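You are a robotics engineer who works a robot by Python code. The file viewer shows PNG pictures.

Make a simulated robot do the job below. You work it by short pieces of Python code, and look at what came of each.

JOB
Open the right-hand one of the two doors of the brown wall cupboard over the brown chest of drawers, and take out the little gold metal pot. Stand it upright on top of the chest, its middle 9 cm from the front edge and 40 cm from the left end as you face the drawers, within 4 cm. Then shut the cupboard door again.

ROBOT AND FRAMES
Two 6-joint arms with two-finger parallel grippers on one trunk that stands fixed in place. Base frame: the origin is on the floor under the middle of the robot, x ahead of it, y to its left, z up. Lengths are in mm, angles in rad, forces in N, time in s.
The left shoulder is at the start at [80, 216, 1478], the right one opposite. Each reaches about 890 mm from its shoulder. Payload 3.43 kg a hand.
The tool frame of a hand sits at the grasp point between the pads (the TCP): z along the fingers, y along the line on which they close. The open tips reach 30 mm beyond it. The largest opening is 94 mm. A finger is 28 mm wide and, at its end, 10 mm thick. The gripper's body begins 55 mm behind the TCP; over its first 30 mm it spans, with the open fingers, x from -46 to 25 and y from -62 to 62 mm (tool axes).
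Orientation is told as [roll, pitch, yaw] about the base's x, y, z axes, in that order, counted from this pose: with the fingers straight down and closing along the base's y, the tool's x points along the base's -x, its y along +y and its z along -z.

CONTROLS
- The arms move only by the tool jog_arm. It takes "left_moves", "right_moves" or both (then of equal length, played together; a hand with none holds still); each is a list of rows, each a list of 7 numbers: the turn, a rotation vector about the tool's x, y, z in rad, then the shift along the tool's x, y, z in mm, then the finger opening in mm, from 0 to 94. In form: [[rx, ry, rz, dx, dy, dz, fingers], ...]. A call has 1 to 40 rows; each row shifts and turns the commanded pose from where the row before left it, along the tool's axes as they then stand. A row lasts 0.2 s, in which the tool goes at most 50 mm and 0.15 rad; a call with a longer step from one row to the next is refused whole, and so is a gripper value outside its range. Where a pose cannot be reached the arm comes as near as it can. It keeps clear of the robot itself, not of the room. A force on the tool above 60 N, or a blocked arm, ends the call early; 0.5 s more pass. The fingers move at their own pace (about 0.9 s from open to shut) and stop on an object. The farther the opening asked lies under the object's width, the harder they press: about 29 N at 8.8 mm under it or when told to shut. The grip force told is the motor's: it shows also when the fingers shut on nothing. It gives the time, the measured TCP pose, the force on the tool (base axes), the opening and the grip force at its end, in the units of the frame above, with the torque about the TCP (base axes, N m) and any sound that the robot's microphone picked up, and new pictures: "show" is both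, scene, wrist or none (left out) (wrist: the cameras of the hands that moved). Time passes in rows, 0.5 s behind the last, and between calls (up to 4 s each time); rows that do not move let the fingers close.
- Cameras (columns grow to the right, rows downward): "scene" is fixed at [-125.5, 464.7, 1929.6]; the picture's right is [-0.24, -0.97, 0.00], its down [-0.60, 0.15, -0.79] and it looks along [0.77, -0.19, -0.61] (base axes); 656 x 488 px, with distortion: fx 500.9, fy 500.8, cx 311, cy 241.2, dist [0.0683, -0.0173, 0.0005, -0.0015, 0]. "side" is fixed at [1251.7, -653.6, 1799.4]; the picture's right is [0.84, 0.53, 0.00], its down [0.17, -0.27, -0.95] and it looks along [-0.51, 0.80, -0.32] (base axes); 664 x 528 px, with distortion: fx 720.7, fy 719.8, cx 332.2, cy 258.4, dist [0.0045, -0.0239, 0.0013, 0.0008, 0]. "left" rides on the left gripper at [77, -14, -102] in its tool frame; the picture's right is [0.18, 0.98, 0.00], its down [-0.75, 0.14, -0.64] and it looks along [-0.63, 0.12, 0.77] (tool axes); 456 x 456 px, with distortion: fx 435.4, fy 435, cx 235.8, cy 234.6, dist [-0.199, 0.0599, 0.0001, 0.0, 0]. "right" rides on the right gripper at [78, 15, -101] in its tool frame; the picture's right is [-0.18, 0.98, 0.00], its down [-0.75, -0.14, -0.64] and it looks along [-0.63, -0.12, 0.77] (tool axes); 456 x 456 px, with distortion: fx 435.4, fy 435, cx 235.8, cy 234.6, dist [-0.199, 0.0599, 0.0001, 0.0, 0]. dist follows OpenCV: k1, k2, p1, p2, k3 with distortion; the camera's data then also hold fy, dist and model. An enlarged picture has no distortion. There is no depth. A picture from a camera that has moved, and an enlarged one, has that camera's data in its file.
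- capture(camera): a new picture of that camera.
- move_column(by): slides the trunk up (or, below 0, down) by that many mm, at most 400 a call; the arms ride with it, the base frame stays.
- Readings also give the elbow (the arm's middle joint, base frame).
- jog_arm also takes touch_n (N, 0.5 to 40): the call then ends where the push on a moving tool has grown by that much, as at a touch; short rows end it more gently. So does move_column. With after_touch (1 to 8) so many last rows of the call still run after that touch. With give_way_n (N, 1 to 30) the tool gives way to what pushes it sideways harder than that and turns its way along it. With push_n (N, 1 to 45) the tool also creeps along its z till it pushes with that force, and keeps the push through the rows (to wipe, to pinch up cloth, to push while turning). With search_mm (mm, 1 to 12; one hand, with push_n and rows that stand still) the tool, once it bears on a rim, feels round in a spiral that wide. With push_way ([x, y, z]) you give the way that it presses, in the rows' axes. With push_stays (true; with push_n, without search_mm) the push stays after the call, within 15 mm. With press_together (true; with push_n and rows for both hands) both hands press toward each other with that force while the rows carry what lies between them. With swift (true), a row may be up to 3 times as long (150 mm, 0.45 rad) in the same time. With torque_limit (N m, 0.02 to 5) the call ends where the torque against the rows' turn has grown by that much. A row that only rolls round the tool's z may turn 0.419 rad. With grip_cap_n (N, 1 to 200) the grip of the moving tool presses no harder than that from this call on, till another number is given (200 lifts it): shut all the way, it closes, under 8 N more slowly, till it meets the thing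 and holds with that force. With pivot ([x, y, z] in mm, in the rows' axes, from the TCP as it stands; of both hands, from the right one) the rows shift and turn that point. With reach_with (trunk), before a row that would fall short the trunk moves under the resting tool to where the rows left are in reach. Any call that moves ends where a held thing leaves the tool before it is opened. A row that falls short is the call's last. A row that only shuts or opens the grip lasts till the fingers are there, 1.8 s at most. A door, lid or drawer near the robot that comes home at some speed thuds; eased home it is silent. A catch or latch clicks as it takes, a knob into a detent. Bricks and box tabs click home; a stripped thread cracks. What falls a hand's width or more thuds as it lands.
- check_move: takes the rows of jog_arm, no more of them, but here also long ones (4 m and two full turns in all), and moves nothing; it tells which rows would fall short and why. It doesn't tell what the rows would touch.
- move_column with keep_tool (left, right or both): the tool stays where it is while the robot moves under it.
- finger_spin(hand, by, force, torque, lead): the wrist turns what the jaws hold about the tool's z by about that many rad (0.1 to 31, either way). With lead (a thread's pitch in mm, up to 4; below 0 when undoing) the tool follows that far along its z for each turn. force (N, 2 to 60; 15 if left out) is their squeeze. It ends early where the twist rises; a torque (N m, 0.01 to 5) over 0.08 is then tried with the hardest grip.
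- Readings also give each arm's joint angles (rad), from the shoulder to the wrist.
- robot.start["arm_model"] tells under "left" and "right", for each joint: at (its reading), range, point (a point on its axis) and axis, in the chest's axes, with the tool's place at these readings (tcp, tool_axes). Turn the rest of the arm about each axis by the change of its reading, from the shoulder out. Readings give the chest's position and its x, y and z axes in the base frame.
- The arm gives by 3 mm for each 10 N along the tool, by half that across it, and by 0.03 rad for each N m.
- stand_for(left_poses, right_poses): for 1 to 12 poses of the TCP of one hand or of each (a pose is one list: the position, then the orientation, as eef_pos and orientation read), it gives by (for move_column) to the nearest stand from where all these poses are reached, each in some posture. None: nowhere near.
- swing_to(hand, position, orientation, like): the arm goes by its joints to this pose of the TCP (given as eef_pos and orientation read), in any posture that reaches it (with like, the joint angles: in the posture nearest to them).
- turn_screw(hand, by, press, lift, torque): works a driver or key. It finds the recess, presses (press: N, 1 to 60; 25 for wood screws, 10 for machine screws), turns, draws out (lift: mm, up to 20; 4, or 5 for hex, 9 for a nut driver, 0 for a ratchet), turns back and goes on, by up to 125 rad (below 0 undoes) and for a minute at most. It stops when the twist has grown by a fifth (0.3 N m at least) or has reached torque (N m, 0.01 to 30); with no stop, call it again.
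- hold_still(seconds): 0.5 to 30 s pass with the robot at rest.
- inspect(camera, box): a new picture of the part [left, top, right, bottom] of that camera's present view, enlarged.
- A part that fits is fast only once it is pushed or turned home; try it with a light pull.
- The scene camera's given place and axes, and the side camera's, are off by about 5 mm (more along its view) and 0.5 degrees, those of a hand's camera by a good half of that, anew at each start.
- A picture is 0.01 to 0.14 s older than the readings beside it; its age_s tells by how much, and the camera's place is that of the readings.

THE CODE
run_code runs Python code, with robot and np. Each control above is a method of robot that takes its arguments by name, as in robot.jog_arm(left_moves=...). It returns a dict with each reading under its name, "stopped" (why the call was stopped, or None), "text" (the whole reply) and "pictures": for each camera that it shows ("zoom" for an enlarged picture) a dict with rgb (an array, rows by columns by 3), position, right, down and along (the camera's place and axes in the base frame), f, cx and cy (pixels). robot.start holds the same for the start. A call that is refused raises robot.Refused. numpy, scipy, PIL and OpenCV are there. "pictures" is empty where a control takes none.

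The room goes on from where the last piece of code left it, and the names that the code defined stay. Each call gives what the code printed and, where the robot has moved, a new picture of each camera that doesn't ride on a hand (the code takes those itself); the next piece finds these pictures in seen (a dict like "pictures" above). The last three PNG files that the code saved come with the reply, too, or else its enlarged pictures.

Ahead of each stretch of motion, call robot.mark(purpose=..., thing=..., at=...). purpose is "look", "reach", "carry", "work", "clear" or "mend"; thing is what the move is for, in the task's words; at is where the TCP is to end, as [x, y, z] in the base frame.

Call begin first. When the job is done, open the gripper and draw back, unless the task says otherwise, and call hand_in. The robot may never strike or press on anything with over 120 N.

Request:
begin()

```text
The code runs in /workdir/runs/start0.
clock: 0.0
left_eef_pos: [683.0, 214.9, 1140.3]
left_orientation: [0.0, 0.0, 0.001]
left_wrist_force: [-0.6, 1.1, -0.7]
left_moment: [-0.01, 0.02, -0.02]
left_finger_gap: 94.0
left_grasp_force: 0.1
left_joint angles: [0.0, 0.834, 0.0, 1.117, 0.0, -1.951, 0.0]
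left_elbow: [371.2, 215.7, 1260.7]
right_eef_pos: [636.7, 64.8, 1550.2]
right_orientation: [0.001, 0.0, 0.001]
right_wrist_force: [0.7, 0.1, 0.4]
right_moment: [0.02, 0.01, 0.04]
right_finger_gap: 93.9
right_grasp_force: 0.1
right_joint angles: [-0.469, 1.97, 0.0, 0.04, 0.0, -2.011, 0.469]
right_elbow: [364.2, -71.1, 1654.4]
trunk travel left (down, up): [-809.0, 31.0]
chest position: [-0.2, 0.1, 1477.3]
chest axes: [[1.0, 0.0, -0.0003], [0.0, 1.0, -0.0001], [0.0003, 0.0001, 1.0]]
at 0 s; pictures: scene, side
```

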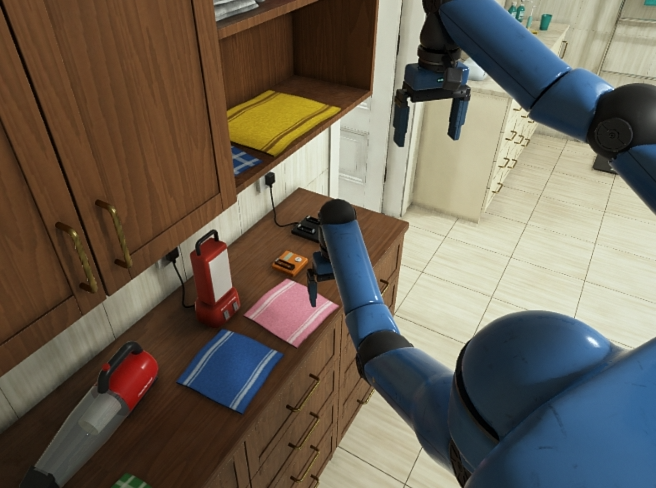

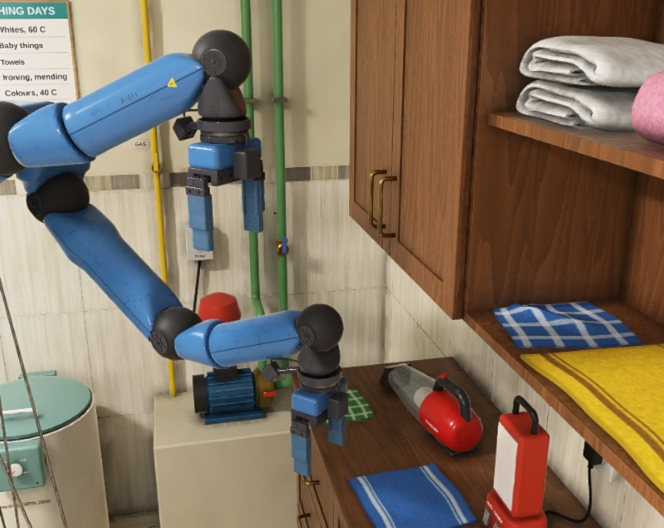

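```python
import json
s=robot.start
for k,v in s.items():
    if k not in('pictures','text'): print(k,v)
for c,p in s['pictures'].items():
    print(c,{k:(v if k!='rgb' else v.shape) for k,v in p.items()})
from PIL import Image
P={}
for c in ['scene','side','left','right']:
    r=robot.capture(camera=c)
    P[c]=r['pictures'][c]
    print(c,{k:(v if k!='rgb' else v.shape) for k,v in P[c].items()})
Image.fromarray(P['left']['rgb']).save('l.png');Image.fromarray(P['right']['rgb']).save('r.png')
Image.fromarray(P['scene']['rgb']).resize((1312,976),Image.LANCZOS).save('s.png')
```

```text
stopped None
clock 0.0
left_eef_pos [683.0, 214.9, 1140.3]
left_orientation [0.0, 0.0, 0.001]
left_wrist_force [-0.6, 1.1, -0.7]
left_moment [-0.01, 0.02, -0.02]
left_finger_gap 94.0
left_grasp_force 0.1
left_joint angles [0.0, 0.834, 0.0, 1.117, 0.0, -1.951, 0.0]
left_elbow [371.2, 215.7, 1260.7]
right_eef_pos [636.7, 64.8, 1550.2]
right_orientation [0.001, 0.0, 0.001]
right_wrist_force [0.7, 0.1, 0.4]
right_moment [0.02, 0.01, 0.04]
right_finger_gap 93.9
right_grasp_force 0.1
right_joint angles [-0.469, 1.97, 0.0, 0.04, 0.0, -2.011, 0.469]
right_elbow [364.2, -71.1, 1654.4]
trunk travel left (down, up) [-809.0, 31.0]
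chest position [-0.2, 0.1, 1477.3]
chest axes [[1.0, 0.0, -0.0003], [0.0, 1.0, -0.0001], [0.0003, 0.0001, 1.0]]
arm_model {'left': {'at': [0.0, 0.83479, 0.0, 1.11684, 0.00017, -1.9518, 0.00035], 'range': [[-1.8675, 1.8675], [-1.15192, 2.16421], [0.0, 0.0], [0.03491, 2.56563], [-2.86234, 2.86234], [-2.00713, 2.00713], [-3.00197, 3.00197]], 'point': [[79.5, 215.5, 102.1], [79.5, 215.5, 0.3], [160.1, 215.5, -72.7], [373.1, 215.6, -215.5], [481.2, 215.6, -212.1], [681.6, 215.6, -131.7], [681.6, 215.6, -201.7]], 'axis': [[-0.0003, -0.0001, 1.0], [0.0001, -1.0, -0.0001], [0.0, 0.0, 0.0], [0.0001, -1.0, -0.0001], [-0.9282, 0.0, -0.3721], [0.0, -1.0, 0.0001], [-0.0003, 0.0001, 1.0]], 'slides': [False, False, False, False, False, False, False], 'tcp': [681.7, 215.6, -336.7], 'tool_axes': [[-1.0, -0.0004, -0.0003], [-0.0004, 1.0, -0.0001], [0.0003, -0.0001, -1.0]]}, 'right': {'at': [-0.46897, 1.97083, 0.0, 0.03997, 0.0, -2.0101, 0.46897], 'range': [[-1.8675, 1.8675], [-1.15192, 2.16421], [0.0, 0.0], [0.03491, 2.56563], [-2.86234, 2.86234], [-2.00713, 2.00713], [-3.00197, 3.00197]], 'point': [[79.5, -215.7, 102.1], [79.5, -215.7, 0.2], [168.8, -170.5, 42.6], [364.4, -71.4, 175.6], [460.4, -22.7, 185.4], [634.7, 65.6, 277.4], [634.8, 65.6, 207.4]], 'axis': [[0.0003, 0.0001, -1.0], [0.452, -0.892, 0.0001], [0.0, 0.0, 0.0], [0.452, -0.892, 0.0001], [0.8069, 0.4089, 0.4262], [0.452, -0.892, 0.0001], [0.001, 0.0004, -1.0]], 'slides': [False, False, False, False, False, False, False], 'tcp': [634.9, 65.7, 72.4], 'tool_axes': [[-1.0, 0.0, -0.001], [0.0, 1.0, 0.0004], [0.001, 0.0004, -1.0]]}}
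scene {'position': array([-125.5,  464.7, 1929.6]), 'right': array([-0.2421, -0.9703,  0.    ]), 'down': array([-0.5952,  0.1485, -0.7897]), 'along': array([ 0.7662, -0.1912, -0.6135]), 'f': 500.9, 'cx': 311.0, 'cy': 241.2, 'fy': 500.8, 'dist': array([ 0.0683, -0.0173,  0.0005, -0.0015,  0.    ]), 'model': 'radial', 'age_s': 0.015, 'rgb': (488, 656, 3)}
right {'position': array([ 558.2,   80.9, 1649.4]), 'right': array([ 1.840e-01,  9.829e-01, -8.000e-04]), 'down': array([ 0.7549, -0.1408,  0.6406]), 'along': array([ 0.6296, -0.1185, -0.7678]), 'f': 435.4, 'cx': 235.8, 'cy': 234.6, 'fy': 435.0, 'dist': array([-1.99e-01,  5.99e-02,  1.00e-04,  0.00e+00,  0.00e+00]), 'model': 'radial', 'age_s': 0.022, 'rgb': (456, 456, 3)}
left {'position': array([ 605.5,  200.6, 1242.6]), 'right': array([-0.1861,  0.9825, -0.001 ]), 'down': array([0.753 , 0.1433, 0.6422]), 'along': array([ 0.6311,  0.1188, -0.7665]), 'f': 435.4, 'cx': 235.8, 'cy': 234.6, 'fy': 435.0, 'dist': array([-1.99e-01,  5.99e-02,  1.00e-04,  0.00e+00,  0.00e+00]), 'model': 'radial', 'age_s': 0.027, 'rgb': (456, 456, 3)}
side {'position': array([1251.7, -653.6, 1799.4]), 'right': array([0.8449, 0.5349, 0.    ]), 'down': array([ 0.1686, -0.2663, -0.949 ]), 'along': array([-0.5077,  0.8018, -0.3152]), 'f': 720.7, 'cx': 332.2, 'cy': 258.4, 'fy': 719.8, 'dist': array([ 0.0045, -0.0239,  0.0013,  0.0008,  0.    ]), 'model': 'radial', 'age_s': 0.032, 'rgb': (528, 664, 3)}
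scene {'position': array([-125.5,  464.7, 1929.6]), 'right': array([-0.2421, -0.9703,  0.    ]), 'down': array([-0.5952,  0.1485, -0.7897]), 'along': array([ 0.7662, -0.1912, -0.6135]), 'f': 500.9, 'cx': 311.0, 'cy': 241.2, 'fy': 500.8, 'dist': array([ 0.0683, -0.0173,  0.0005, -0.0015,  0.    ]), 'model': 'radial', 'age_s': 0.015, 'rgb': (488, 656, 3)}
side {'position': array([1251.7, -653.6, 1799.4]), 'right': array([0.8449, 0.5349, 0.    ]), 'down': array([ 0.1686, -0.2663, -0.949 ]), 'along': array([-0.5077,  0.8018, -0.3152]), 'f': 720.7, 'cx': 332.2, 'cy': 258.4, 'fy': 719.8, 'dist': array([ 0.0045, -0.0239,  0.0013,  0.0008,  0.    ]), 'model': 'radial', 'age_s': 0.032, 'rgb': (528, 664, 3)}
left {'position': array([ 605.5,  200.6, 1242.6]), 'right': array([-0.1861,  0.9825, -0.001 ]), 'down': array([0.753 , 0.1433, 0.6422]), 'along': array([ 0.6311,  0.1188, -0.7665]), 'f': 435.4, 'cx': 235.8, 'cy': 234.6, 'fy': 435.0, 'dist': array([-1.99e-01,  5.99e-02,  1.00e-04,  0.00e+00,  0.00e+00]), 'model': 'radial', 'age_s': 0.027, 'rgb': (456, 456, 3)}
right {'position': array([ 558.2,   80.9, 1649.4]), 'right': array([ 1.840e-01,  9.829e-01, -8.000e-04]), 'down': array([ 0.7549, -0.1408,  0.6406]), 'along': array([ 0.6296, -0.1185, -0.7678]), 'f': 435.4, 'cx': 235.8, 'cy': 234.6, 'fy': 435.0, 'dist': array([-1.99e-01,  5.99e-02,  1.00e-04,  0.00e+00,  0.00e+00]), 'model': 'radial', 'age_s': 0.022, 'rgb': (456, 456, 3)}
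at 0 s; pictures: l.png, r.png, s.png
```

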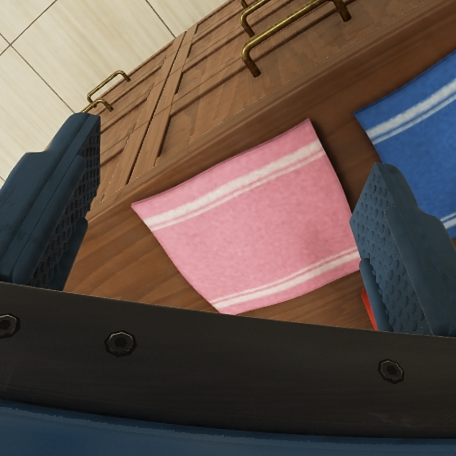

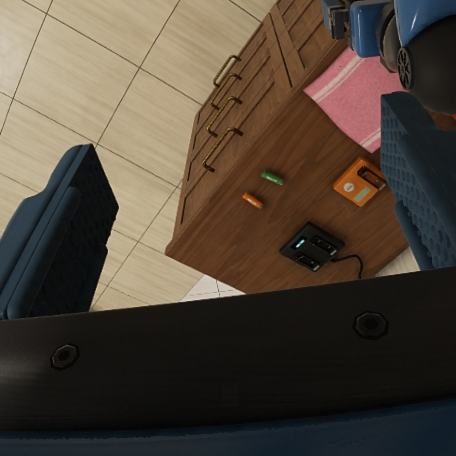

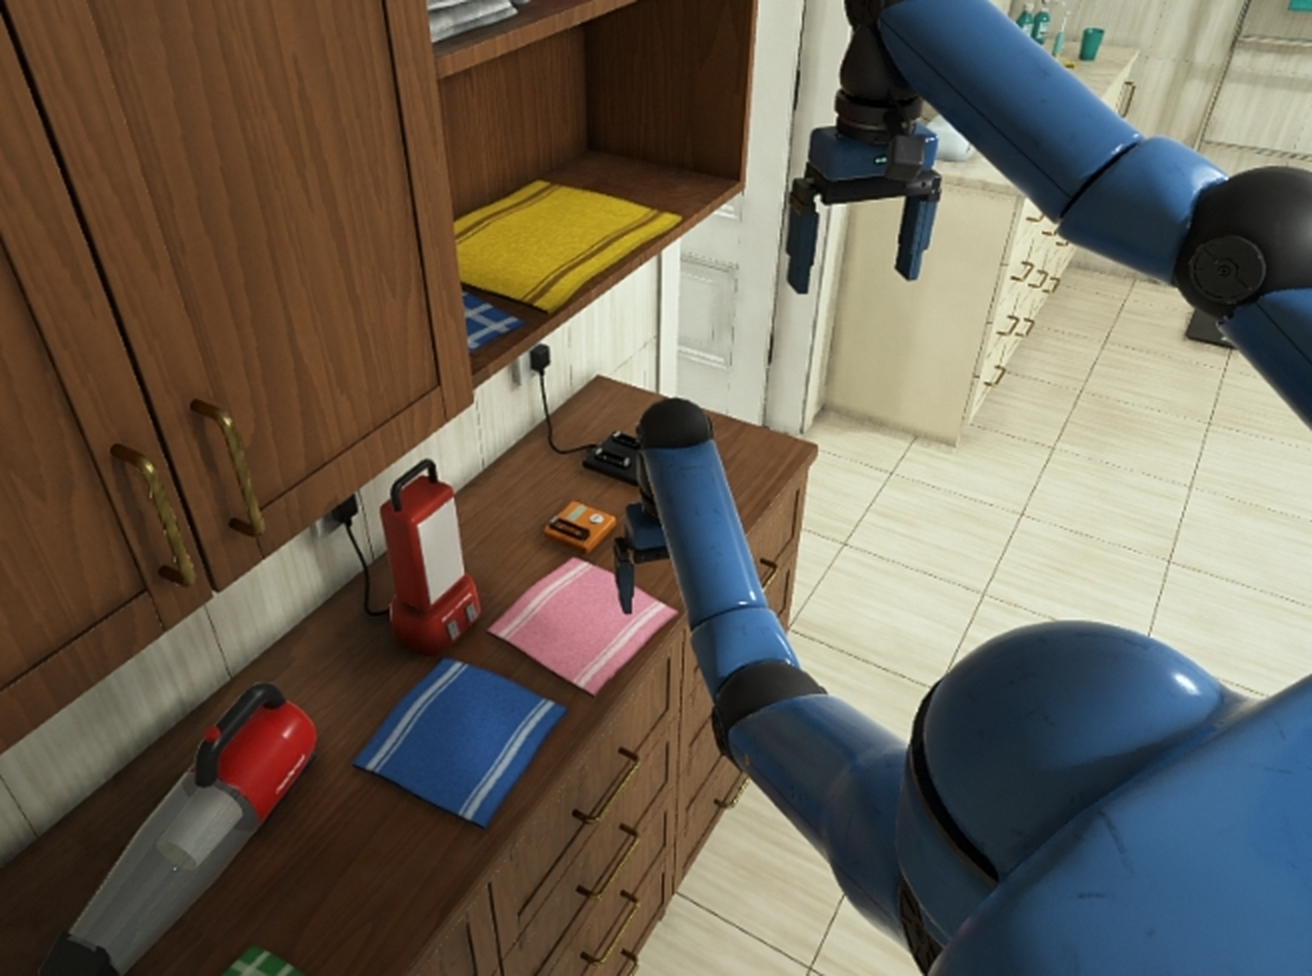

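```python
import cv2
from scipy.spatial.transform import Rotation as Rot
np.set_printoptions(precision=3,suppress=True)
def Kd(p):
    K=np.array([[p['f'],0,p['cx']],[0,p.get('fy',p['f']),p['cy']],[0,0,1.]])
    d=np.array(p['dist'],float) if p.get('dist') is not None else np.zeros(5)
    return K,d
def ray(p,u,v):
    K,d=Kd(p)
    n=cv2.undistortPointsIter(np.array([[[u,v]]],float),K,d,None,None,(3,100,1e-9))[0,0]
    r=n[0]*np.array(p['right'])+n[1]*np.array(p['down'])+np.array(p['along'])
    return np.array(p['position'],float),r/np.linalg.norm(r)
def proj(p,X):
    K,d=Kd(p)
    X=np.atleast_2d(np.array(X,float))-p['position']
    C=X@np.array([p['right'],p['down'],p['along']]).T
    return cv2.projectPoints(C,np.zeros(3),np.zeros(3),K,d)[0][:,0]
def tri(*obs):
    A=np.zeros((3,3));b=np.zeros(3);rs=[]
    for p,u,v in obs:
        o,r=ray(p,u,v);M=np.eye(3)-np.outer(r,r);A+=M;b+=M@o;rs.append((o,M))
    X=np.linalg.solve(A,b)
    return X,[round(float(np.linalg.norm(M@(X-o))),1) for o,M in rs]
def onz(p,u,v,z):
    o,r=ray(p,u,v);return o+r*(z-o[2])/r[2]
def zoom(c,box,name=None):
    r=robot.inspect(camera=c,box=box);p=r['pictures']['zoom']
    if name: Image.fromarray(p['rgb']).save(name)
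    return p
Z1=zoom('scene',[30,180,170,320],'z1.png')
Z2=zoom('side',[335,150,435,250],'z2.png')
Image.fromarray(P['side']['rgb']).resize((1328,1056),Image.LANCZOS).save('s2.png')
print({k:(v if k!='rgb' else v.shape) for k,v in Z1.items()})
```

```text
{'position': array([-125.5,  464.7, 1929.6]), 'right': array([-0.242, -0.97 ,  0.   ]), 'down': array([-0.595,  0.148, -0.79 ]), 'along': array([ 0.766, -0.191, -0.614]), 'f': 1761.9, 'cx': 1057.7, 'cy': 213.8, 'age_s': 0.015, 'rgb': (489, 656, 3)}
at 0 s; pictures: z1.png, z2.png, s2.png
```

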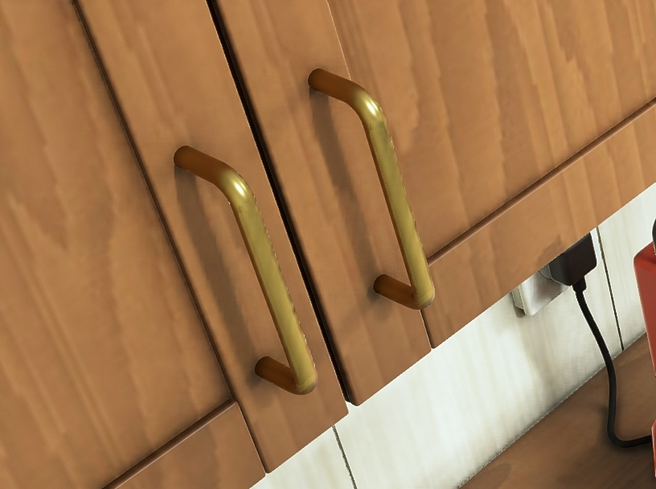

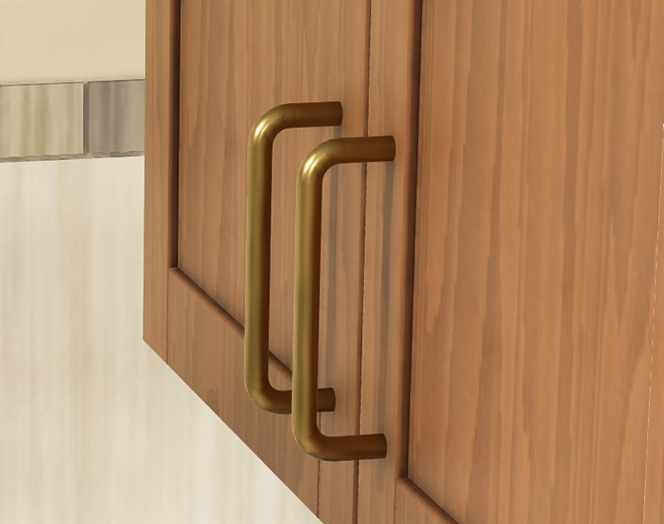

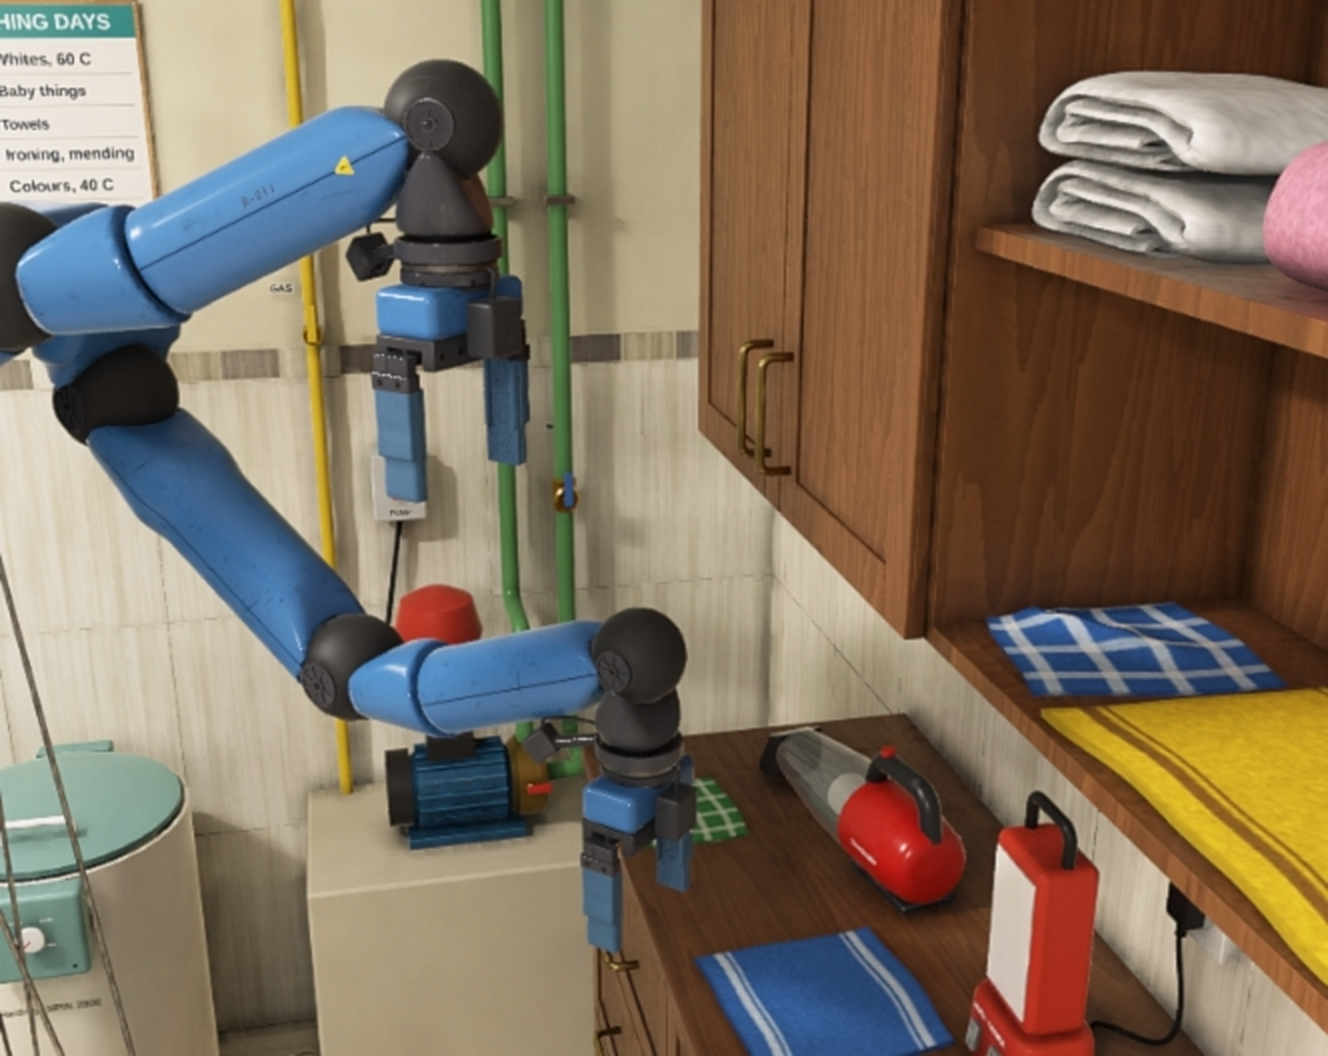

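```python
pts={'Rtop_base':((317,80),(391,148)),'Rbot_base':((381,286),(384,446)),'Ltop_base':((183,157),(339,113)),'Lbot_base':((262,367),(333,399)),
'Rtop_bend':((370,105),(312,160)),'Rbot_bend':((422,298),(308,443)),'Ltop_bend':((234,186),(263,124)),'Lbot_bend':((304,381),(260,395))}
for k,(a,b) in pts.items():
    print(k,*tri((Z1,*a),(Z2,*b)))
Z3=zoom('scene',[180,130,300,230],'z1.png')
Z4=zoom('side',[400,240,520,340],'z2.png')
Z5=zoom('side',[280,340,480,500],'z3.png')
```

```text
Rtop_base [ 594.127  626.729 1493.858] [0.4, 0.4]
Rbot_base [ 594.474  626.758 1373.447] [0.8, 0.8]
Ltop_base [ 545.027  676.246 1494.14 ] [0.0, 0.0]
Lbot_base [ 545.327  676.36  1374.114] [0.0, 0.0]
Rtop_bend [ 572.196  603.474 1490.931] [0.3, 0.3]
Rbot_bend [ 572.953  604.996 1377.753] [0.5, 0.5]
Ltop_bend [ 522.43   654.223 1491.152] [0.3, 0.3]
Lbot_bend [ 523.852  654.309 1378.703] [1.1, 1.1]
at 0 s; pictures: z1.png, z2.png, z3.png
```

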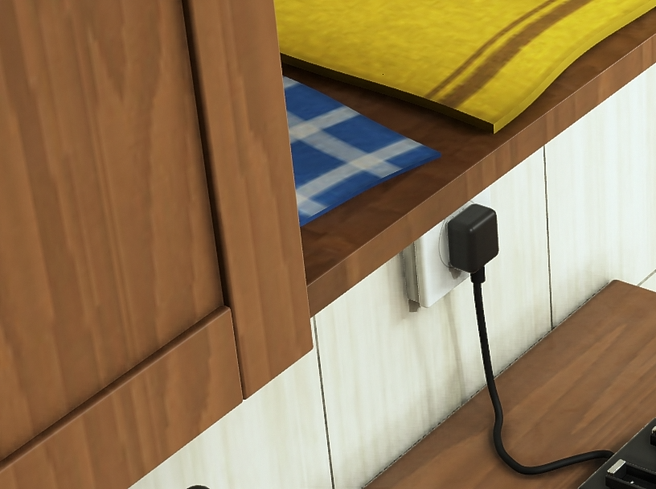

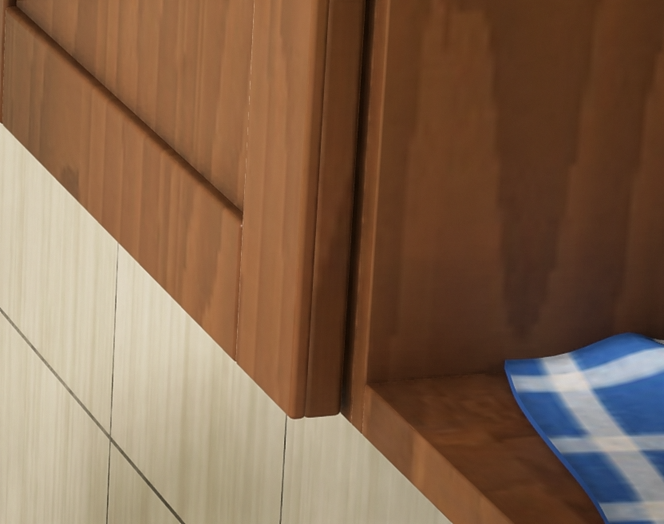

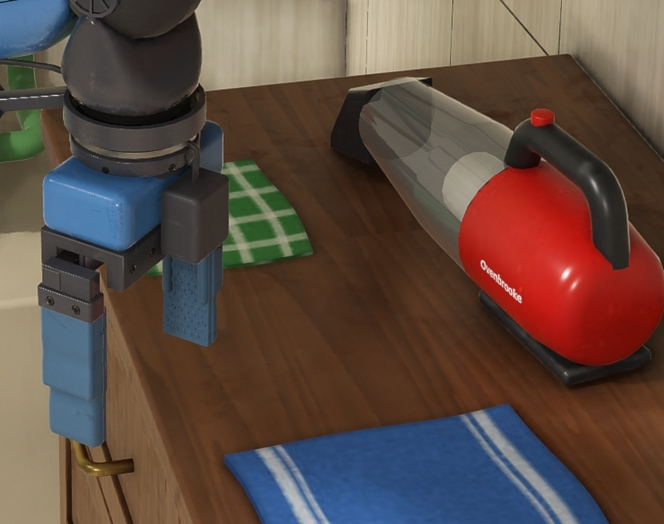

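```python
S,D=P['scene'],P['side']
print('door bottom right front',tri((Z3,312,349),(Z4,296,418)))
print('panel corner',tri((Z3,229,306),(Z4,241,220)))
print('stile bot',tri((Z3,244,399),(Z4,236,361)))
print('blue corner FL',tri((S,485/2,826/2),(Z5,224,456)))
print('blue corner BL',tri((S,354/2,764/2),(Z5,509,405)))
print('green corner',tri((S,254/2,947/2),(Z5,313,255)))
print('pink corners', tri((S,678/2,612/2),(P['left'],131,204),(P['right'],303,90)))
print('pink corners', tri((S,595/2,695/2),(P['left'],309,119)))
print('chest FR', tri((S,817/2,444/2),(P['right'],166,254)))
Z6=zoom('scene',[160,300,360,488],'z1.png')
Z7=zoom('scene',[280,170,440,300],'z2.png')
Z8=zoom('side',[270,345,350,425],'z3.png')
```

```text
door bottom right front (array([ 823.579,  399.277, 1316.649]), [2.8, 2.8])
panel corner (array([ 786.734,  434.452, 1366.94 ]), [2.0, 2.0])
stile bot (array([ 788.073,  433.197, 1317.541]), [1.9, 1.9])
blue corner FL (array([585.796, 454.137, 879.945]), [1.1, 1.1])
blue corner BL (array([715.982, 601.546, 879.034]), [3.3, 3.3])
green corner (array([509.088, 709.182, 873.616]), [1.0, 1.0])
pink corners (array([862.319, 142.657, 896.217]), [10.7, 7.6, 3.9])
pink corners (array([749.662, 289.666, 883.267]), [8.0, 8.0])
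chest FR (array([1204.922, -217.118,  888.661]), [8.4, 8.4])
at 0 s; pictures: z1.png, z2.png, z3.png
```

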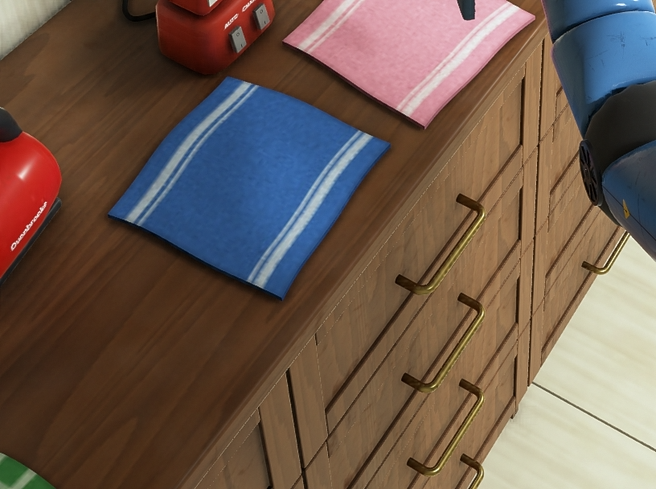

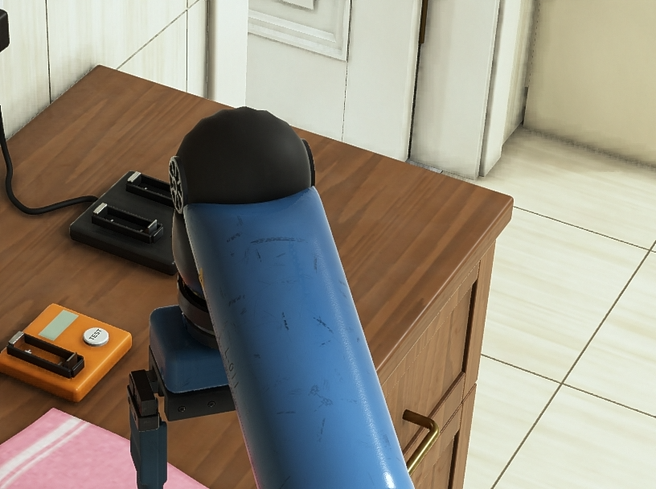

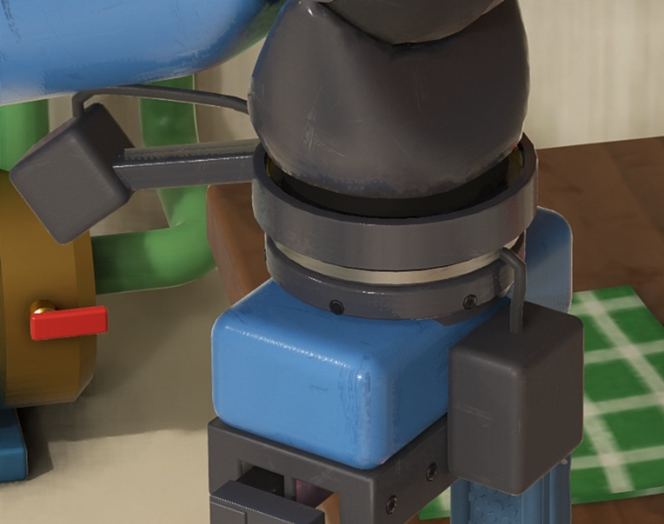

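```python
A_=np.array([1,-1,0])/2**.5;B_=np.array([1,1,0])/2**.5;Zv=np.array([0,0,1.])
def ab(X): X=np.array(X);return np.array([X@A_,X@B_,X[2]])
def W(a,b,z): return a*A_+b*B_+z*Zv
for z in (870,875,880):
    print(z)
    print(' FL side',ab(onz(Z8,208,185,z)),'BL side',ab(onz(Z5,570,54,z)), 'left edge',ab(onz(Z5,210,90,z)))
    print(' front edge side',ab(onz(Z5,108,288,z)),ab(onz(Z5,195,523,z)))
    print(' front edge scene',ab(onz(Z6,181,487,z)),ab(onz(Z6,535,35,z)), 'FR',ab(onz(Z7,513,197,z)),'BR',ab(onz(Z7,100,66,z)))
    print(' right cam FR',ab(onz(P['right'],166,254,z)))
for h in ('left','right'):
    t=np.array(s[h+'_eef_pos'])
    for dy in (-52,52):
        print(h,dy,proj(S,t+[0,dy,-30])*2,proj(D,t+[0,dy,-30])*2)
```

```text
870
 FL side [-424.45   704.278  870.   ] BL side [-425.049 1179.109  870.   ] left edge [-427.362  851.566  870.   ]
 front edge side [-136.712  705.362  870.   ] [141.72  705.907 870.   ]
 front edge scene [-83.309 702.949 870.   ] [502.365 697.77  870.   ] FR [1029.459  694.717  870.   ] BR [1026.786 1161.805  870.   ]
 right cam FR [1021.454  713.345  870.   ]
875
 FL side [-414.919  702.764  875.   ] BL side [-415.515 1175.041  875.   ] left edge [-417.815  849.26   875.   ]
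 front edge side [-128.728  703.843  875.   ] [148.206 704.384 875.   ]
 front edge scene [-84.885 700.764 875.   ] [498.025 695.609 875.   ] FR [1022.632  692.571  875.   ] BR [1019.972 1157.454  875.   ]
 right cam FR [1017.067  711.668  875.   ]
880
 FL side [-405.387  701.25   880.   ] BL side [-405.98  1170.973  880.   ] left edge [-408.268  846.954  880.   ]
 front edge side [-120.745  702.323  880.   ] [154.692 702.862 880.   ]
 front edge scene [-86.461 698.579 880.   ] [493.685 693.448 880.   ] FR [1015.805  690.425  880.   ] BR [1013.157 1153.104  880.   ]
 right cam FR [1012.679  709.991  880.   ]
left -52 [[704.507 585.207]] [[610.118 939.875]]
left 52 [[618.683 600.322]] [[678.251 879.382]]
right -52 [[899.815 266.339]] [[412.847 491.923]]
right 52 [[792.599 279.443]] [[512.193 454.774]]
at 0 s; pictures: none, as the robot has not moved
```

```python
from scipy.optimize import least_squares
AM=s['arm_model']
CH=np.array(s['chest position'])
def fk(q,h='left',ch=None,full=False):
    m=AM[h];R=np.eye(3);t=np.zeros(3);pts=[]
    ch=CH if ch is None else ch
    for i in range(7):
        ax=np.array(m['axis'][i]);p=np.array(m['point'][i])
        pts.append(R@p+t+ch)
        if np.linalg.norm(ax)<.5: continue
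        Ri=Rot.from_rotvec(ax/np.linalg.norm(ax)*(q[i]-m['at'][i])).as_matrix()
        t=t+R@(p-Ri@p);R=R@Ri
    T=R@np.array(m['tcp'])+t+ch;Rt=R@np.array(m['tool_axes']).T
    return (T,Rt,pts) if full else (T,Rt)
IDX=[0,1,3,4,5,6]
def ik(T,R,q0,h='left',ch=None):
    rg=np.array(AM[h]['range'])[IDX]
    def f(x):
        q=np.zeros(7);q[IDX]=x;t,r=fk(q,h,ch)
        return np.r_[t-T,300*Rot.from_matrix(r@R.T).as_rotvec()]
    x0=np.clip(np.array(q0)[IDX],rg[:,0]+1e-4,rg[:,1]-1e-4)
    r=least_squares(f,x0,bounds=(rg[:,0],rg[:,1]))
    q=np.zeros(7);q[IDX]=r.x
    return q,np.linalg.norm(r.fun)
R0=np.diag([-1.,1,-1])
def rpy2R(o): return Rot.from_euler('xyz',o).as_matrix()@R0
def R2rpy(R): return Rot.from_matrix(R@R0.T).as_euler('xyz')
def Rtool(phi,pitch=0,roll=0):
    # phi: deg left of the wall's normal; pitch: deg down; camera up
    ph,pi_=np.radians([phi,pitch])
    h=-np.sin(ph)*A_+np.cos(ph)*B_
    z=h*np.cos(pi_)-Zv*np.sin(pi_);x=h*np.sin(pi_)+Zv*np.cos(pi_)
    return np.array([x,np.cross(z,x),z]).T@Rot.from_rotvec([0,0,np.radians(roll)]).as_matrix()
q_start=np.array(s['left_joint angles'])
print(fk(q_start))
HING=np.array([298,874.]);HB=np.array([-22.7,831.])
def handle(th,H=None,hb=None):
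    H=HING if H is None else H; hb=HB if hb is None else hb
    c,sn=np.cos(np.radians(th)),np.sin(np.radians(th));d=hb-H
    return H+np.array([c*d[0]-sn*d[1],sn*d[0]+c*d[1]])
for q0 in ([.7,.7,0,1.7,.2,-.9,2.9],[.7,.7,0,1.7,.2,-.9,-2.9],[.7,.7,0,1.7,2.8,.9,0],[.7,.7,0,1.7,-2.8,.9,0]):
    q=np.array(q0);print()
    for th,phi in((0,0),(0,5),(20,8),(40,12),(60,16),(75,20)):
        R=Rtool(phi);T=W(*handle(th),1434)-15*R[:,2]
        q,e=ik(T,R,q);print(th,phi,q,round(e,1),ab(fk(q,full=True)[2][3]))
```

```text
(array([ 681.417,  215.732, 1140.174]), array([[-1., -0.,  0.],
       [-0.,  1.,  0.],
       [-0.,  0., -1.]]))

0 0 [ 0.701  0.511  0.     2.079  0.034 -1.009  3.002] 52.4 [ -78.791  417.389 1179.545]
0 5 [ 0.684  0.518  0.     2.088 -0.049 -1.031  3.002] 69.5 [ -74.905  419.242 1181.107]
20 8 [ 0.441  0.467  0.     2.453 -0.403 -1.421  3.002] 82.6 [ -30.072  393.44  1170.71 ]
40 12 [ 0.004  0.531  0.     2.566 -0.933 -1.64   3.002] 83.7 [  55.47   361.592 1183.86 ]
60 16 [-0.329  0.606  0.     2.461 -1.286 -1.665  3.002] 109.5 [ 116.302  313.043 1200.812]
75 20 [-0.463  0.694  0.     2.284 -1.43  -1.678  3.002] 148.7 [ 150.429  291.149 1222.598]

0 0 [ 0.593  0.52   0.     2.069 -0.24  -1.028 -3.002] 6.4 [ -55.838  416.943 1181.476]
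0 5 [ 0.559  0.53   0.     2.057 -0.364 -1.046 -2.953] 0.0 [ -48.106  418.284 1183.589]
20 8 [ 0.35   0.386  0.     2.357 -0.613 -1.239 -2.917] 0.0 [ -24.385  363.463 1155.757]
40 12 [-0.025  0.352  0.     2.429 -1.049 -1.385 -2.83 ] 0.0 [  19.281  318.645 1150.083]
60 16 [-0.349  0.448  0.     2.227 -1.43  -1.501 -2.681] 0.0 [  76.238  289.153 1167.002]
75 20 [-0.474  0.595  0.     1.921 -1.601 -1.593 -2.517] 0.0 [ 126.278  280.344 1198.257]

0 0 [0.578 0.521 0.    2.067 2.862 1.031 0.145] 10.5 [ -52.609  416.554 1181.662]
0 5 [0.559 0.53  0.    2.057 2.777 1.047 0.189] 0.0 [ -48.104  418.243 1183.56 ]
20 8 [0.35  0.386 0.    2.357 2.529 1.239 0.225] 0.0 [ -24.385  363.404 1155.729]
40 12 [-0.025  0.351  0.     2.429  2.092  1.385  0.311] 0.0 [  19.273  318.575 1150.057]
60 16 [-0.349  0.448  0.     2.228  1.711  1.501  0.461] 0.0 [  76.224  289.083 1166.976]
75 20 [-0.474  0.595  0.     1.921  1.54   1.593  0.625] 0.0 [ 126.266  280.276 1198.229]

0 0 [ 0.794  0.496  0.     2.062 -2.862  0.969 -0.157] 74.8 [ -98.124  413.768 1176.531]
0 5 [ 0.807  0.486  0.     2.058 -2.862  0.943 -0.163] 98.5 [-100.763  410.674 1174.472]
20 8 [ 0.801  0.292  0.     2.426 -2.862  1.116 -0.122] 131.8 [ -98.511  348.495 1141.186]
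40 12 [ 0.713  0.114  0.     2.566 -2.862  1.024 -0.15 ] 191.7 [ -90.684  286.455 1121.699]
60 16 [ 0.546 -0.042  0.     2.566 -2.862  0.775 -0.236] 269.2 [ -91.226  229.655 1113.873]
75 20 [ 0.428 -0.032  0.     2.549 -2.862  0.744 -0.271] 332.1 [ -87.492  232.37  1114.112]
at 0 s; pictures: none, as the robot has not moved
```

```python
from scipy.spatial.transform import Slerp
last=s
def cur(r=None,h='left'):
    r=last if r is None else r
    return np.array(r[h+'_eef_pos']),rpy2R(r[h+'_orientation'])
def rows_from(poses,gaps,start=None):
    T,R=cur() if start is None else start;rows=[]
    if np.isscalar(gaps): gaps=[gaps]*len(poses)
    for (T2,R2),g in zip(poses,gaps):
        rows.append([*Rot.from_matrix(R.T@R2).as_rotvec(),*(R.T@(T2-T)),g]);T,R=T2,R2
    return [[float(x) for x in r] for r in rows]
def ease(n,k=.25):
    t=(np.arange(n)+.5)/n;v=np.minimum(1,np.minimum(t,1-t)/k+.15);c=np.cumsum(v);return c/c[-1]
def line(p0,p1,n,k=.25):
    sl=Slerp([0,1],Rot.from_matrix([p0[1],p1[1]]))
    return [(p0[0]+(p1[0]-p0[0])*u,sl(min(u,1)).as_matrix()) for u in ease(n,k)]
def rep(r):
    global last;last=r
    T,R=cur(r);z=R[:,2]
    print('stopped',r['stopped'],'| t',r['clock'],'| ab',ab(T),'phi %.1f pitch %.1f'%(np.degrees(np.arctan2(-z@A_,z@B_)),np.degrees(np.arcsin(-z[2]))),'| F',ab(r['left_wrist_force']),'M',ab(r['left_moment']),'gap',r['left_finger_gap'],'grip',r['left_grasp_force'],'q',r['left_joint angles'],'chest',r['chest position'])
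    for k in r:
        if 'sound' in k or 'heard' in k: print(k,r[k])
def mx(rows): a=np.array(rows);return len(rows),np.linalg.norm(a[:,:3],axis=1).max(),np.linalg.norm(a[:,3:6],axis=1).max()
Rg=Rtool(7);Tpre=W(*HB,1434)-75*Rg[:,2]
qpre,e=ik(Tpre,Rg,[.56,.5,0,2.1,-.4,-1.1,-2.9]);print(qpre,e)
us=ease(28,.15)
off=cur()[0]-fk(q_start)[0]
poses=[]
for u in us:
    q=q_start+(qpre-q_start)*u;T,R,pp=fk(q,full=True);T=T+off*(1-u);R=Rot.from_matrix(R).as_matrix();poses.append((T,R))
    print(round(u,2),ab(T),'cam',ab(T+R@[77,-14,-102]),'wr',ab(pp[5]))
rows=rows_from(poses,list(94+(40-94)*np.clip((us-.4)/.4,0,1)))
print(mx(rows));print(robot.check_move(left_moves=rows)['text'])
```

```text
[ 0.482  0.439  0.     2.245 -0.467 -1.158 -2.942] 5.228507432336263e-13
0.01 [ 329.334  639.045 1141.52 ] cam [ 282.362  574.253 1242.142] wr [ 325.885  635.334 1346.363]
0.03 [ 326.049  646.779 1143.979] cam [ 274.707  581.362 1242.028] wr [ 319.561  637.243 1348.601]
0.06 [ 320.864  657.99  1147.966] cam [ 263.478  591.96  1242.178] wr [ 310.167  639.786 1351.879]
0.1 [ 313.363  672.453 1153.9  ] cam [ 248.711  606.149 1243.08 ] wr [ 297.602  642.654 1356.179]
0.14 [ 304.961  686.709 1160.707] cam [ 233.76   620.698 1244.981] wr [ 284.649  644.996 1360.518]
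0.18 [ 295.779  700.433 1168.276] cam [ 218.881  635.209 1248.036] wr [ 271.543  646.752 1364.816]
0.22 [ 285.822  713.548 1176.587] cam [ 204.077  649.498 1252.378] wr [ 258.31   647.915 1369.065]
0.26 [ 275.102  725.98  1185.614] cam [ 189.352  663.366 1258.108] wr [ 244.975  648.482 1373.262]
0.3 [ 263.634  737.652 1195.33 ] cam [ 174.716  676.598 1265.294] wr [ 231.564  648.449 1377.397]
0.34 [ 251.441  748.493 1205.706] cam [ 160.185  688.971 1273.959] wr [ 218.103  647.812 1381.467]
0.38 [ 238.549  758.429 1216.706] cam [ 145.784  700.265 1284.091] wr [ 204.617  646.572 1385.464]
0.42 [ 224.991  767.394 1228.295] cam [ 131.551  710.265 1295.632] wr [ 191.133  644.727 1389.383]
0.46 [ 210.806  775.319 1240.433] cam [ 117.534  718.77  1308.488] wr [ 177.677  642.279 1393.218]
0.5 [ 196.037  782.144 1253.078] cam [ 103.793  725.602 1322.526] wr [ 164.274  639.231 1396.963]
0.54 [ 180.732  787.809 1266.186] cam [  90.398  730.607 1337.577] wr [ 150.95   635.585 1400.613]
0.58 [ 164.943  792.261 1279.711] cam [  77.427  733.67  1353.447] wr [ 137.732  631.346 1404.162]
0.62 [ 148.728  795.449 1293.604] cam [  64.964  734.711 1369.915] wr [ 124.643  626.52  1407.604]
0.66 [ 132.149  797.329 1307.815] cam [  53.094  733.692 1386.744] wr [ 111.711  621.114 1410.935]
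0.7 [ 115.271  797.861 1322.294] cam [  41.903  730.62  1403.686] wr [  98.958  615.135 1414.15 ]
0.74 [  98.163  797.014 1336.986] cam [  31.467  725.546 1420.49 ] wr [  86.411  608.592 1417.242]
0.78 [  80.896  794.76  1351.839] cam [  21.854  718.564 1436.91 ] wr [  74.093  601.497 1420.209]
0.82 [  63.546  791.077 1366.797] cam [  13.117  709.808 1452.711] wr [  62.028  593.859 1423.045]
0.86 [  46.188  785.952 1381.805] cam [   5.289  699.451 1467.676] wr [  50.239  585.692 1425.745]
0.9 [  28.901  779.377 1396.808] cam [  -1.617  687.692 1481.611] wr [  38.748  577.008 1428.305]
0.94 [  12.049  771.498 1411.502] cam [  -7.523  674.982 1494.15 ] wr [  27.762  567.979 1430.683]
0.97 [  -0.579  764.595 1422.568] cam [ -11.436  664.732 1502.808] wr [  19.654  560.822 1432.39 ]
0.99 [  -9.082  759.442 1430.049] cam [ -13.835  657.512 1508.258] wr [  14.25   555.8   1433.504]
1.0 [ -13.56   756.559 1434.   ] cam [ -15.025  653.613 1511.   ] wr [  11.421  553.087 1434.079]
(28, np.float64(0.1280834721831948), np.float64(23.815080624337657))
every row is in reach
at 0 s; pictures: scene, side
```

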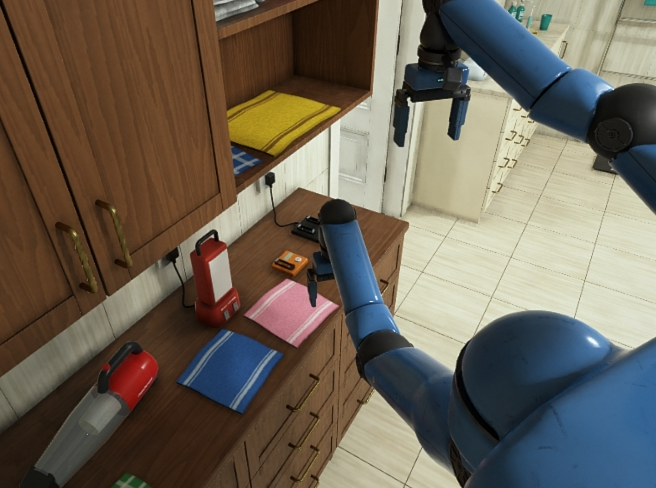

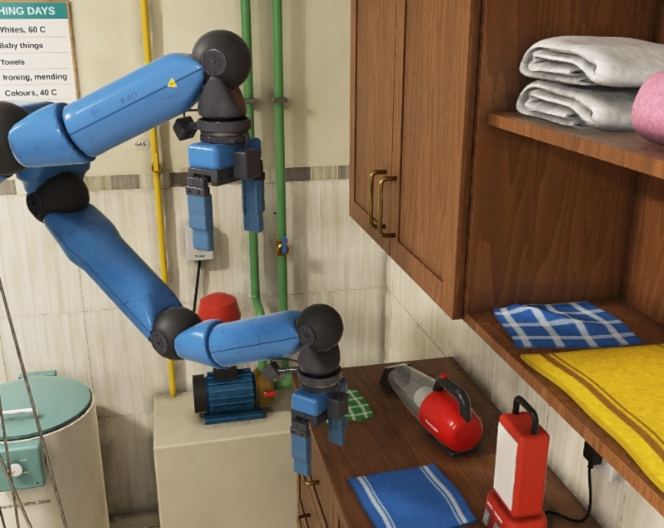

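```python
b0=ab(cur()[0])[1];b1=ab(Tpre)[1]
poses2=[];q=q_start
for u,(T,R) in zip(us,poses):
    x=ab(T);T2=W(x[0],b0+(b1-b0)*(1-(1-u)**1.5 if u<1 else 1),x[2]);poses2.append((T2,R));q,e=ik(T2,R,q)
    assert e<1,(u,q,e)
rows=rows_from(poses2,list(94+(40-94)*np.clip((us-.4)/.4,0,1)))
c=robot.check_move(left_moves=rows)['text'];print(mx(rows),c,q)
assert 'every row' in c
robot.mark(purpose='reach',thing="handle of the cupboard's right-hand door",at=[float(x) for x in Tpre])
r=robot.jog_arm(left_moves=rows,show='wrist');rep(r);print(r['text'])
L1=r['pictures']['left'];Image.fromarray(L1['rgb']).resize((912,912),Image.LANCZOS).save('l.png')
Z1b=zoom('scene',[60,180,240,340],'z1.png')
Z2b=zoom('side',[270,340,470,500],'z2.png')
```

```text
(28, np.float64(0.1280834721831948), np.float64(23.139364549979664)) every row is in reach [ 0.482  0.439  0.     2.245 -0.467 -1.158 -2.942]
stopped None | t 6.1 | ab [ -15.061  756.816 1433.7  ] phi 6.8 pitch -0.0 | F [ 0.141 -0.141 -0.4  ] M [ 0.021  0.049 -0.01 ] gap 39.1 grip 0.0 q [0.487, 0.436, 0.0, 2.251, -0.456, -1.159, -2.948] chest [-0.4, 0.2, 1477.3]
clock: 6.1
left_eef_pos: [524.5, 545.8, 1433.7]
left_orientation: [-0.225, 1.571, -2.462]
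left_wrist_force: [0.0, -0.2, -0.4]
left_moment: [0.05, 0.02, -0.01]
left_finger_gap: 39.1
left_grasp_force: 0.0
left_joint angles: [0.487, 0.436, 0.0, 2.251, -0.456, -1.159, -2.948]
left_elbow: [247.3, 302.9, 1165.7]
right_eef_pos: [636.6, 65.2, 1550.3]
right_orientation: [0.001, 0.0, 0.001]
right_wrist_force: [0.2, -0.4, 1.0]
right_moment: [0.02, 0.04, 0.0]
right_finger_gap: 93.9
right_grasp_force: 0.1
right_joint angles: [-0.469, 1.965, 0.0, 0.051, 0.0, -2.016, 0.469]
right_elbow: [366.7, -71.2, 1649.9]
left joints allow a turn about the tool's z of: [0.0, -5.934]
trunk travel left (down, up): [-809.0, 31.0]
chest position: [-0.4, 0.2, 1477.3]
chest axes: [[1.0, 0.0, -0.0002], [0.0, 1.0, -0.0001], [0.0002, 0.0001, 1.0]]
at 6 s; pictures: scene, side, l.png, z1.png, z2.png
```

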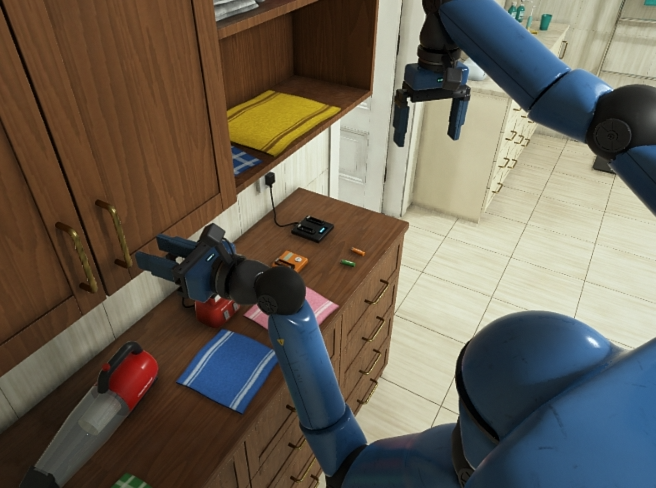

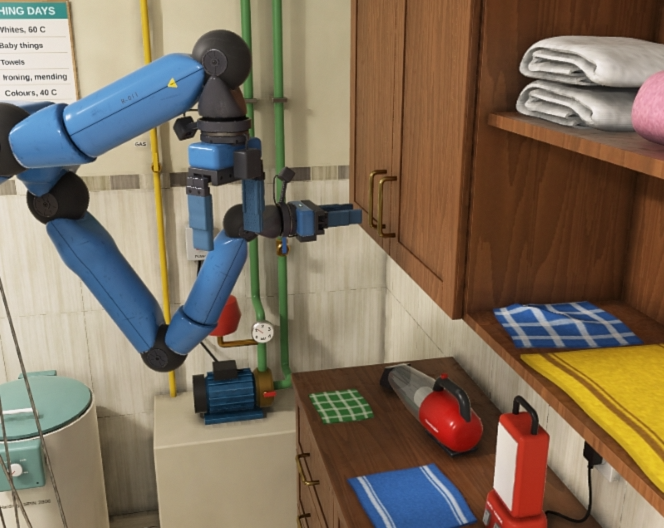

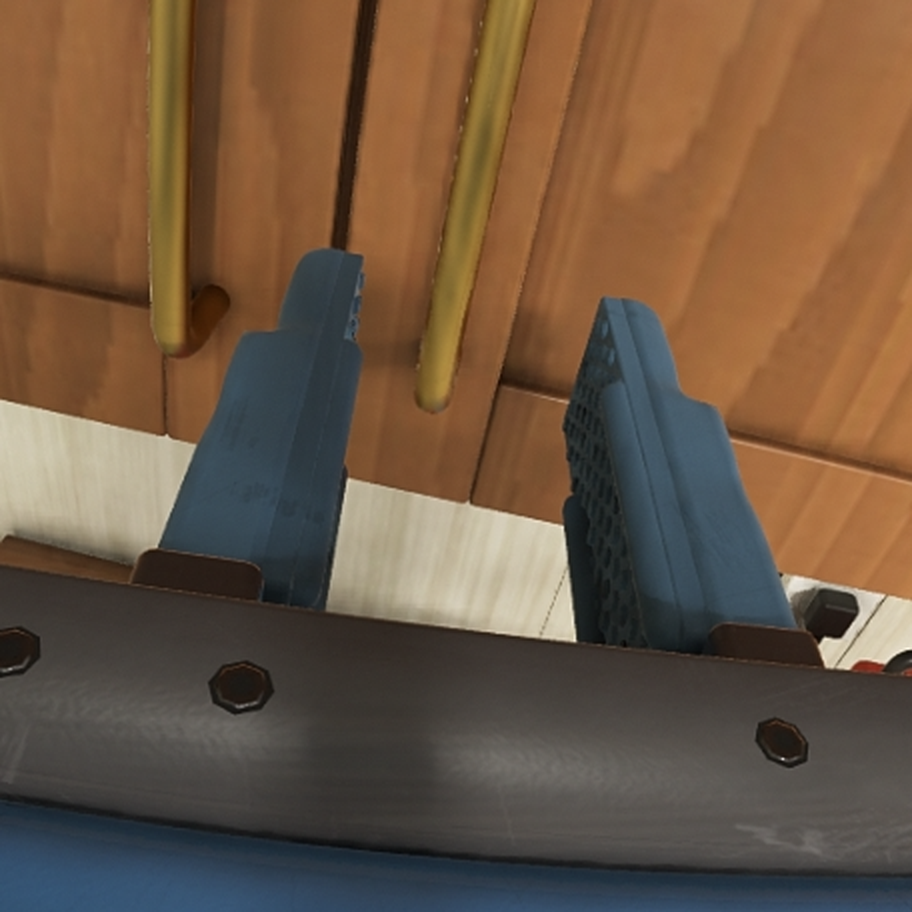

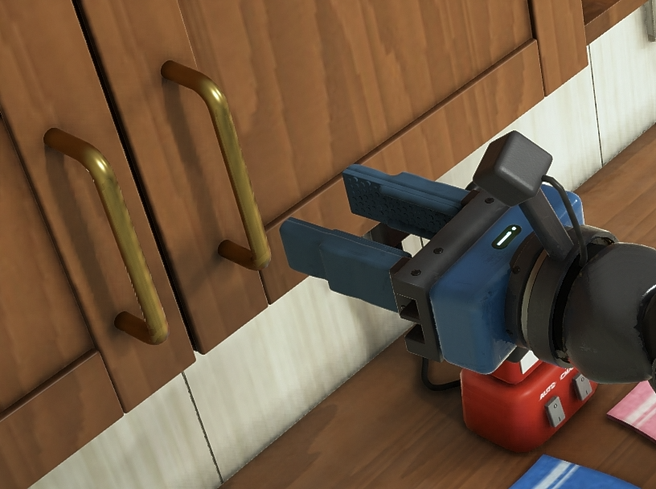

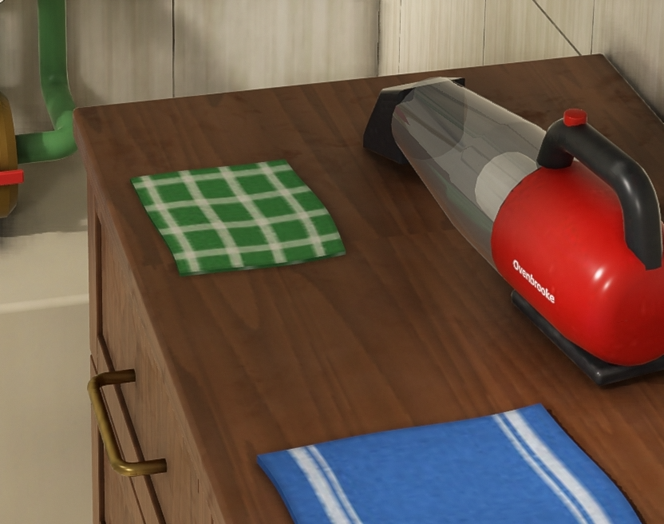

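```python
T,R=cur()
print('pred bar',proj(L1,[W(*HB,z) for z in(1378,1434,1470)])*2)
print('pred Lbar',proj(L1,[W(-92.7,831,z) for z in(1378,1434,1470)])*2, 'Lbase',proj(L1,W(-92.7,864,1374))*2)
for nm,o in {'Rbend':[(L1,433/2,397/2),(Z1,422,298),(Z2,308,443)],'Lbend':[(L1,174/2,340/2),(Z1,304,381),(Z2,260,395)],'stile':[(L1,470/2,503/2),(Z1,433,349)]}.items():
    X,e=tri(*o);print(nm,ab(X),e)
Zs=zoom('side',[300,160,420,260])
im=Zs['rgb'].copy();im2=Z1b['rgb'].copy()
for sy in(-1,1):
  for sx in(-1,1):
    for t in (0,10):
      X=T+R@[14*sx,sy*(19.5+t),30]
      cv2.circle(im,tuple(int(round(v)) for v in proj(Zs,X)[0]),2,(255,0,0),-1)
      cv2.circle(im2,tuple(int(round(v)) for v in proj(Z1b,X)[0]),2,(255,0,0),-1)
Image.fromarray(im).save('z1.png');Image.fromarray(im2).save('z2.png')
```

```text
pred bar [[435.61  422.158]
 [477.165 218.74 ]
 [511.714  53.465]]
pred Lbar [[170.863 364.406]
 [168.013 156.684]
 [170.431  -9.545]] Lbase [[214.939 315.644]]
Rbend [ -23.705  833.696 1379.34 ] [3.6, 1.4, 2.4]
Lbend [ -92.804  833.631 1380.197] [3.1, 0.5, 2.7]
stile [  -8.198  859.597 1324.839] [2.8, 2.8]
at 6 s; pictures: z1.png, z2.png
```

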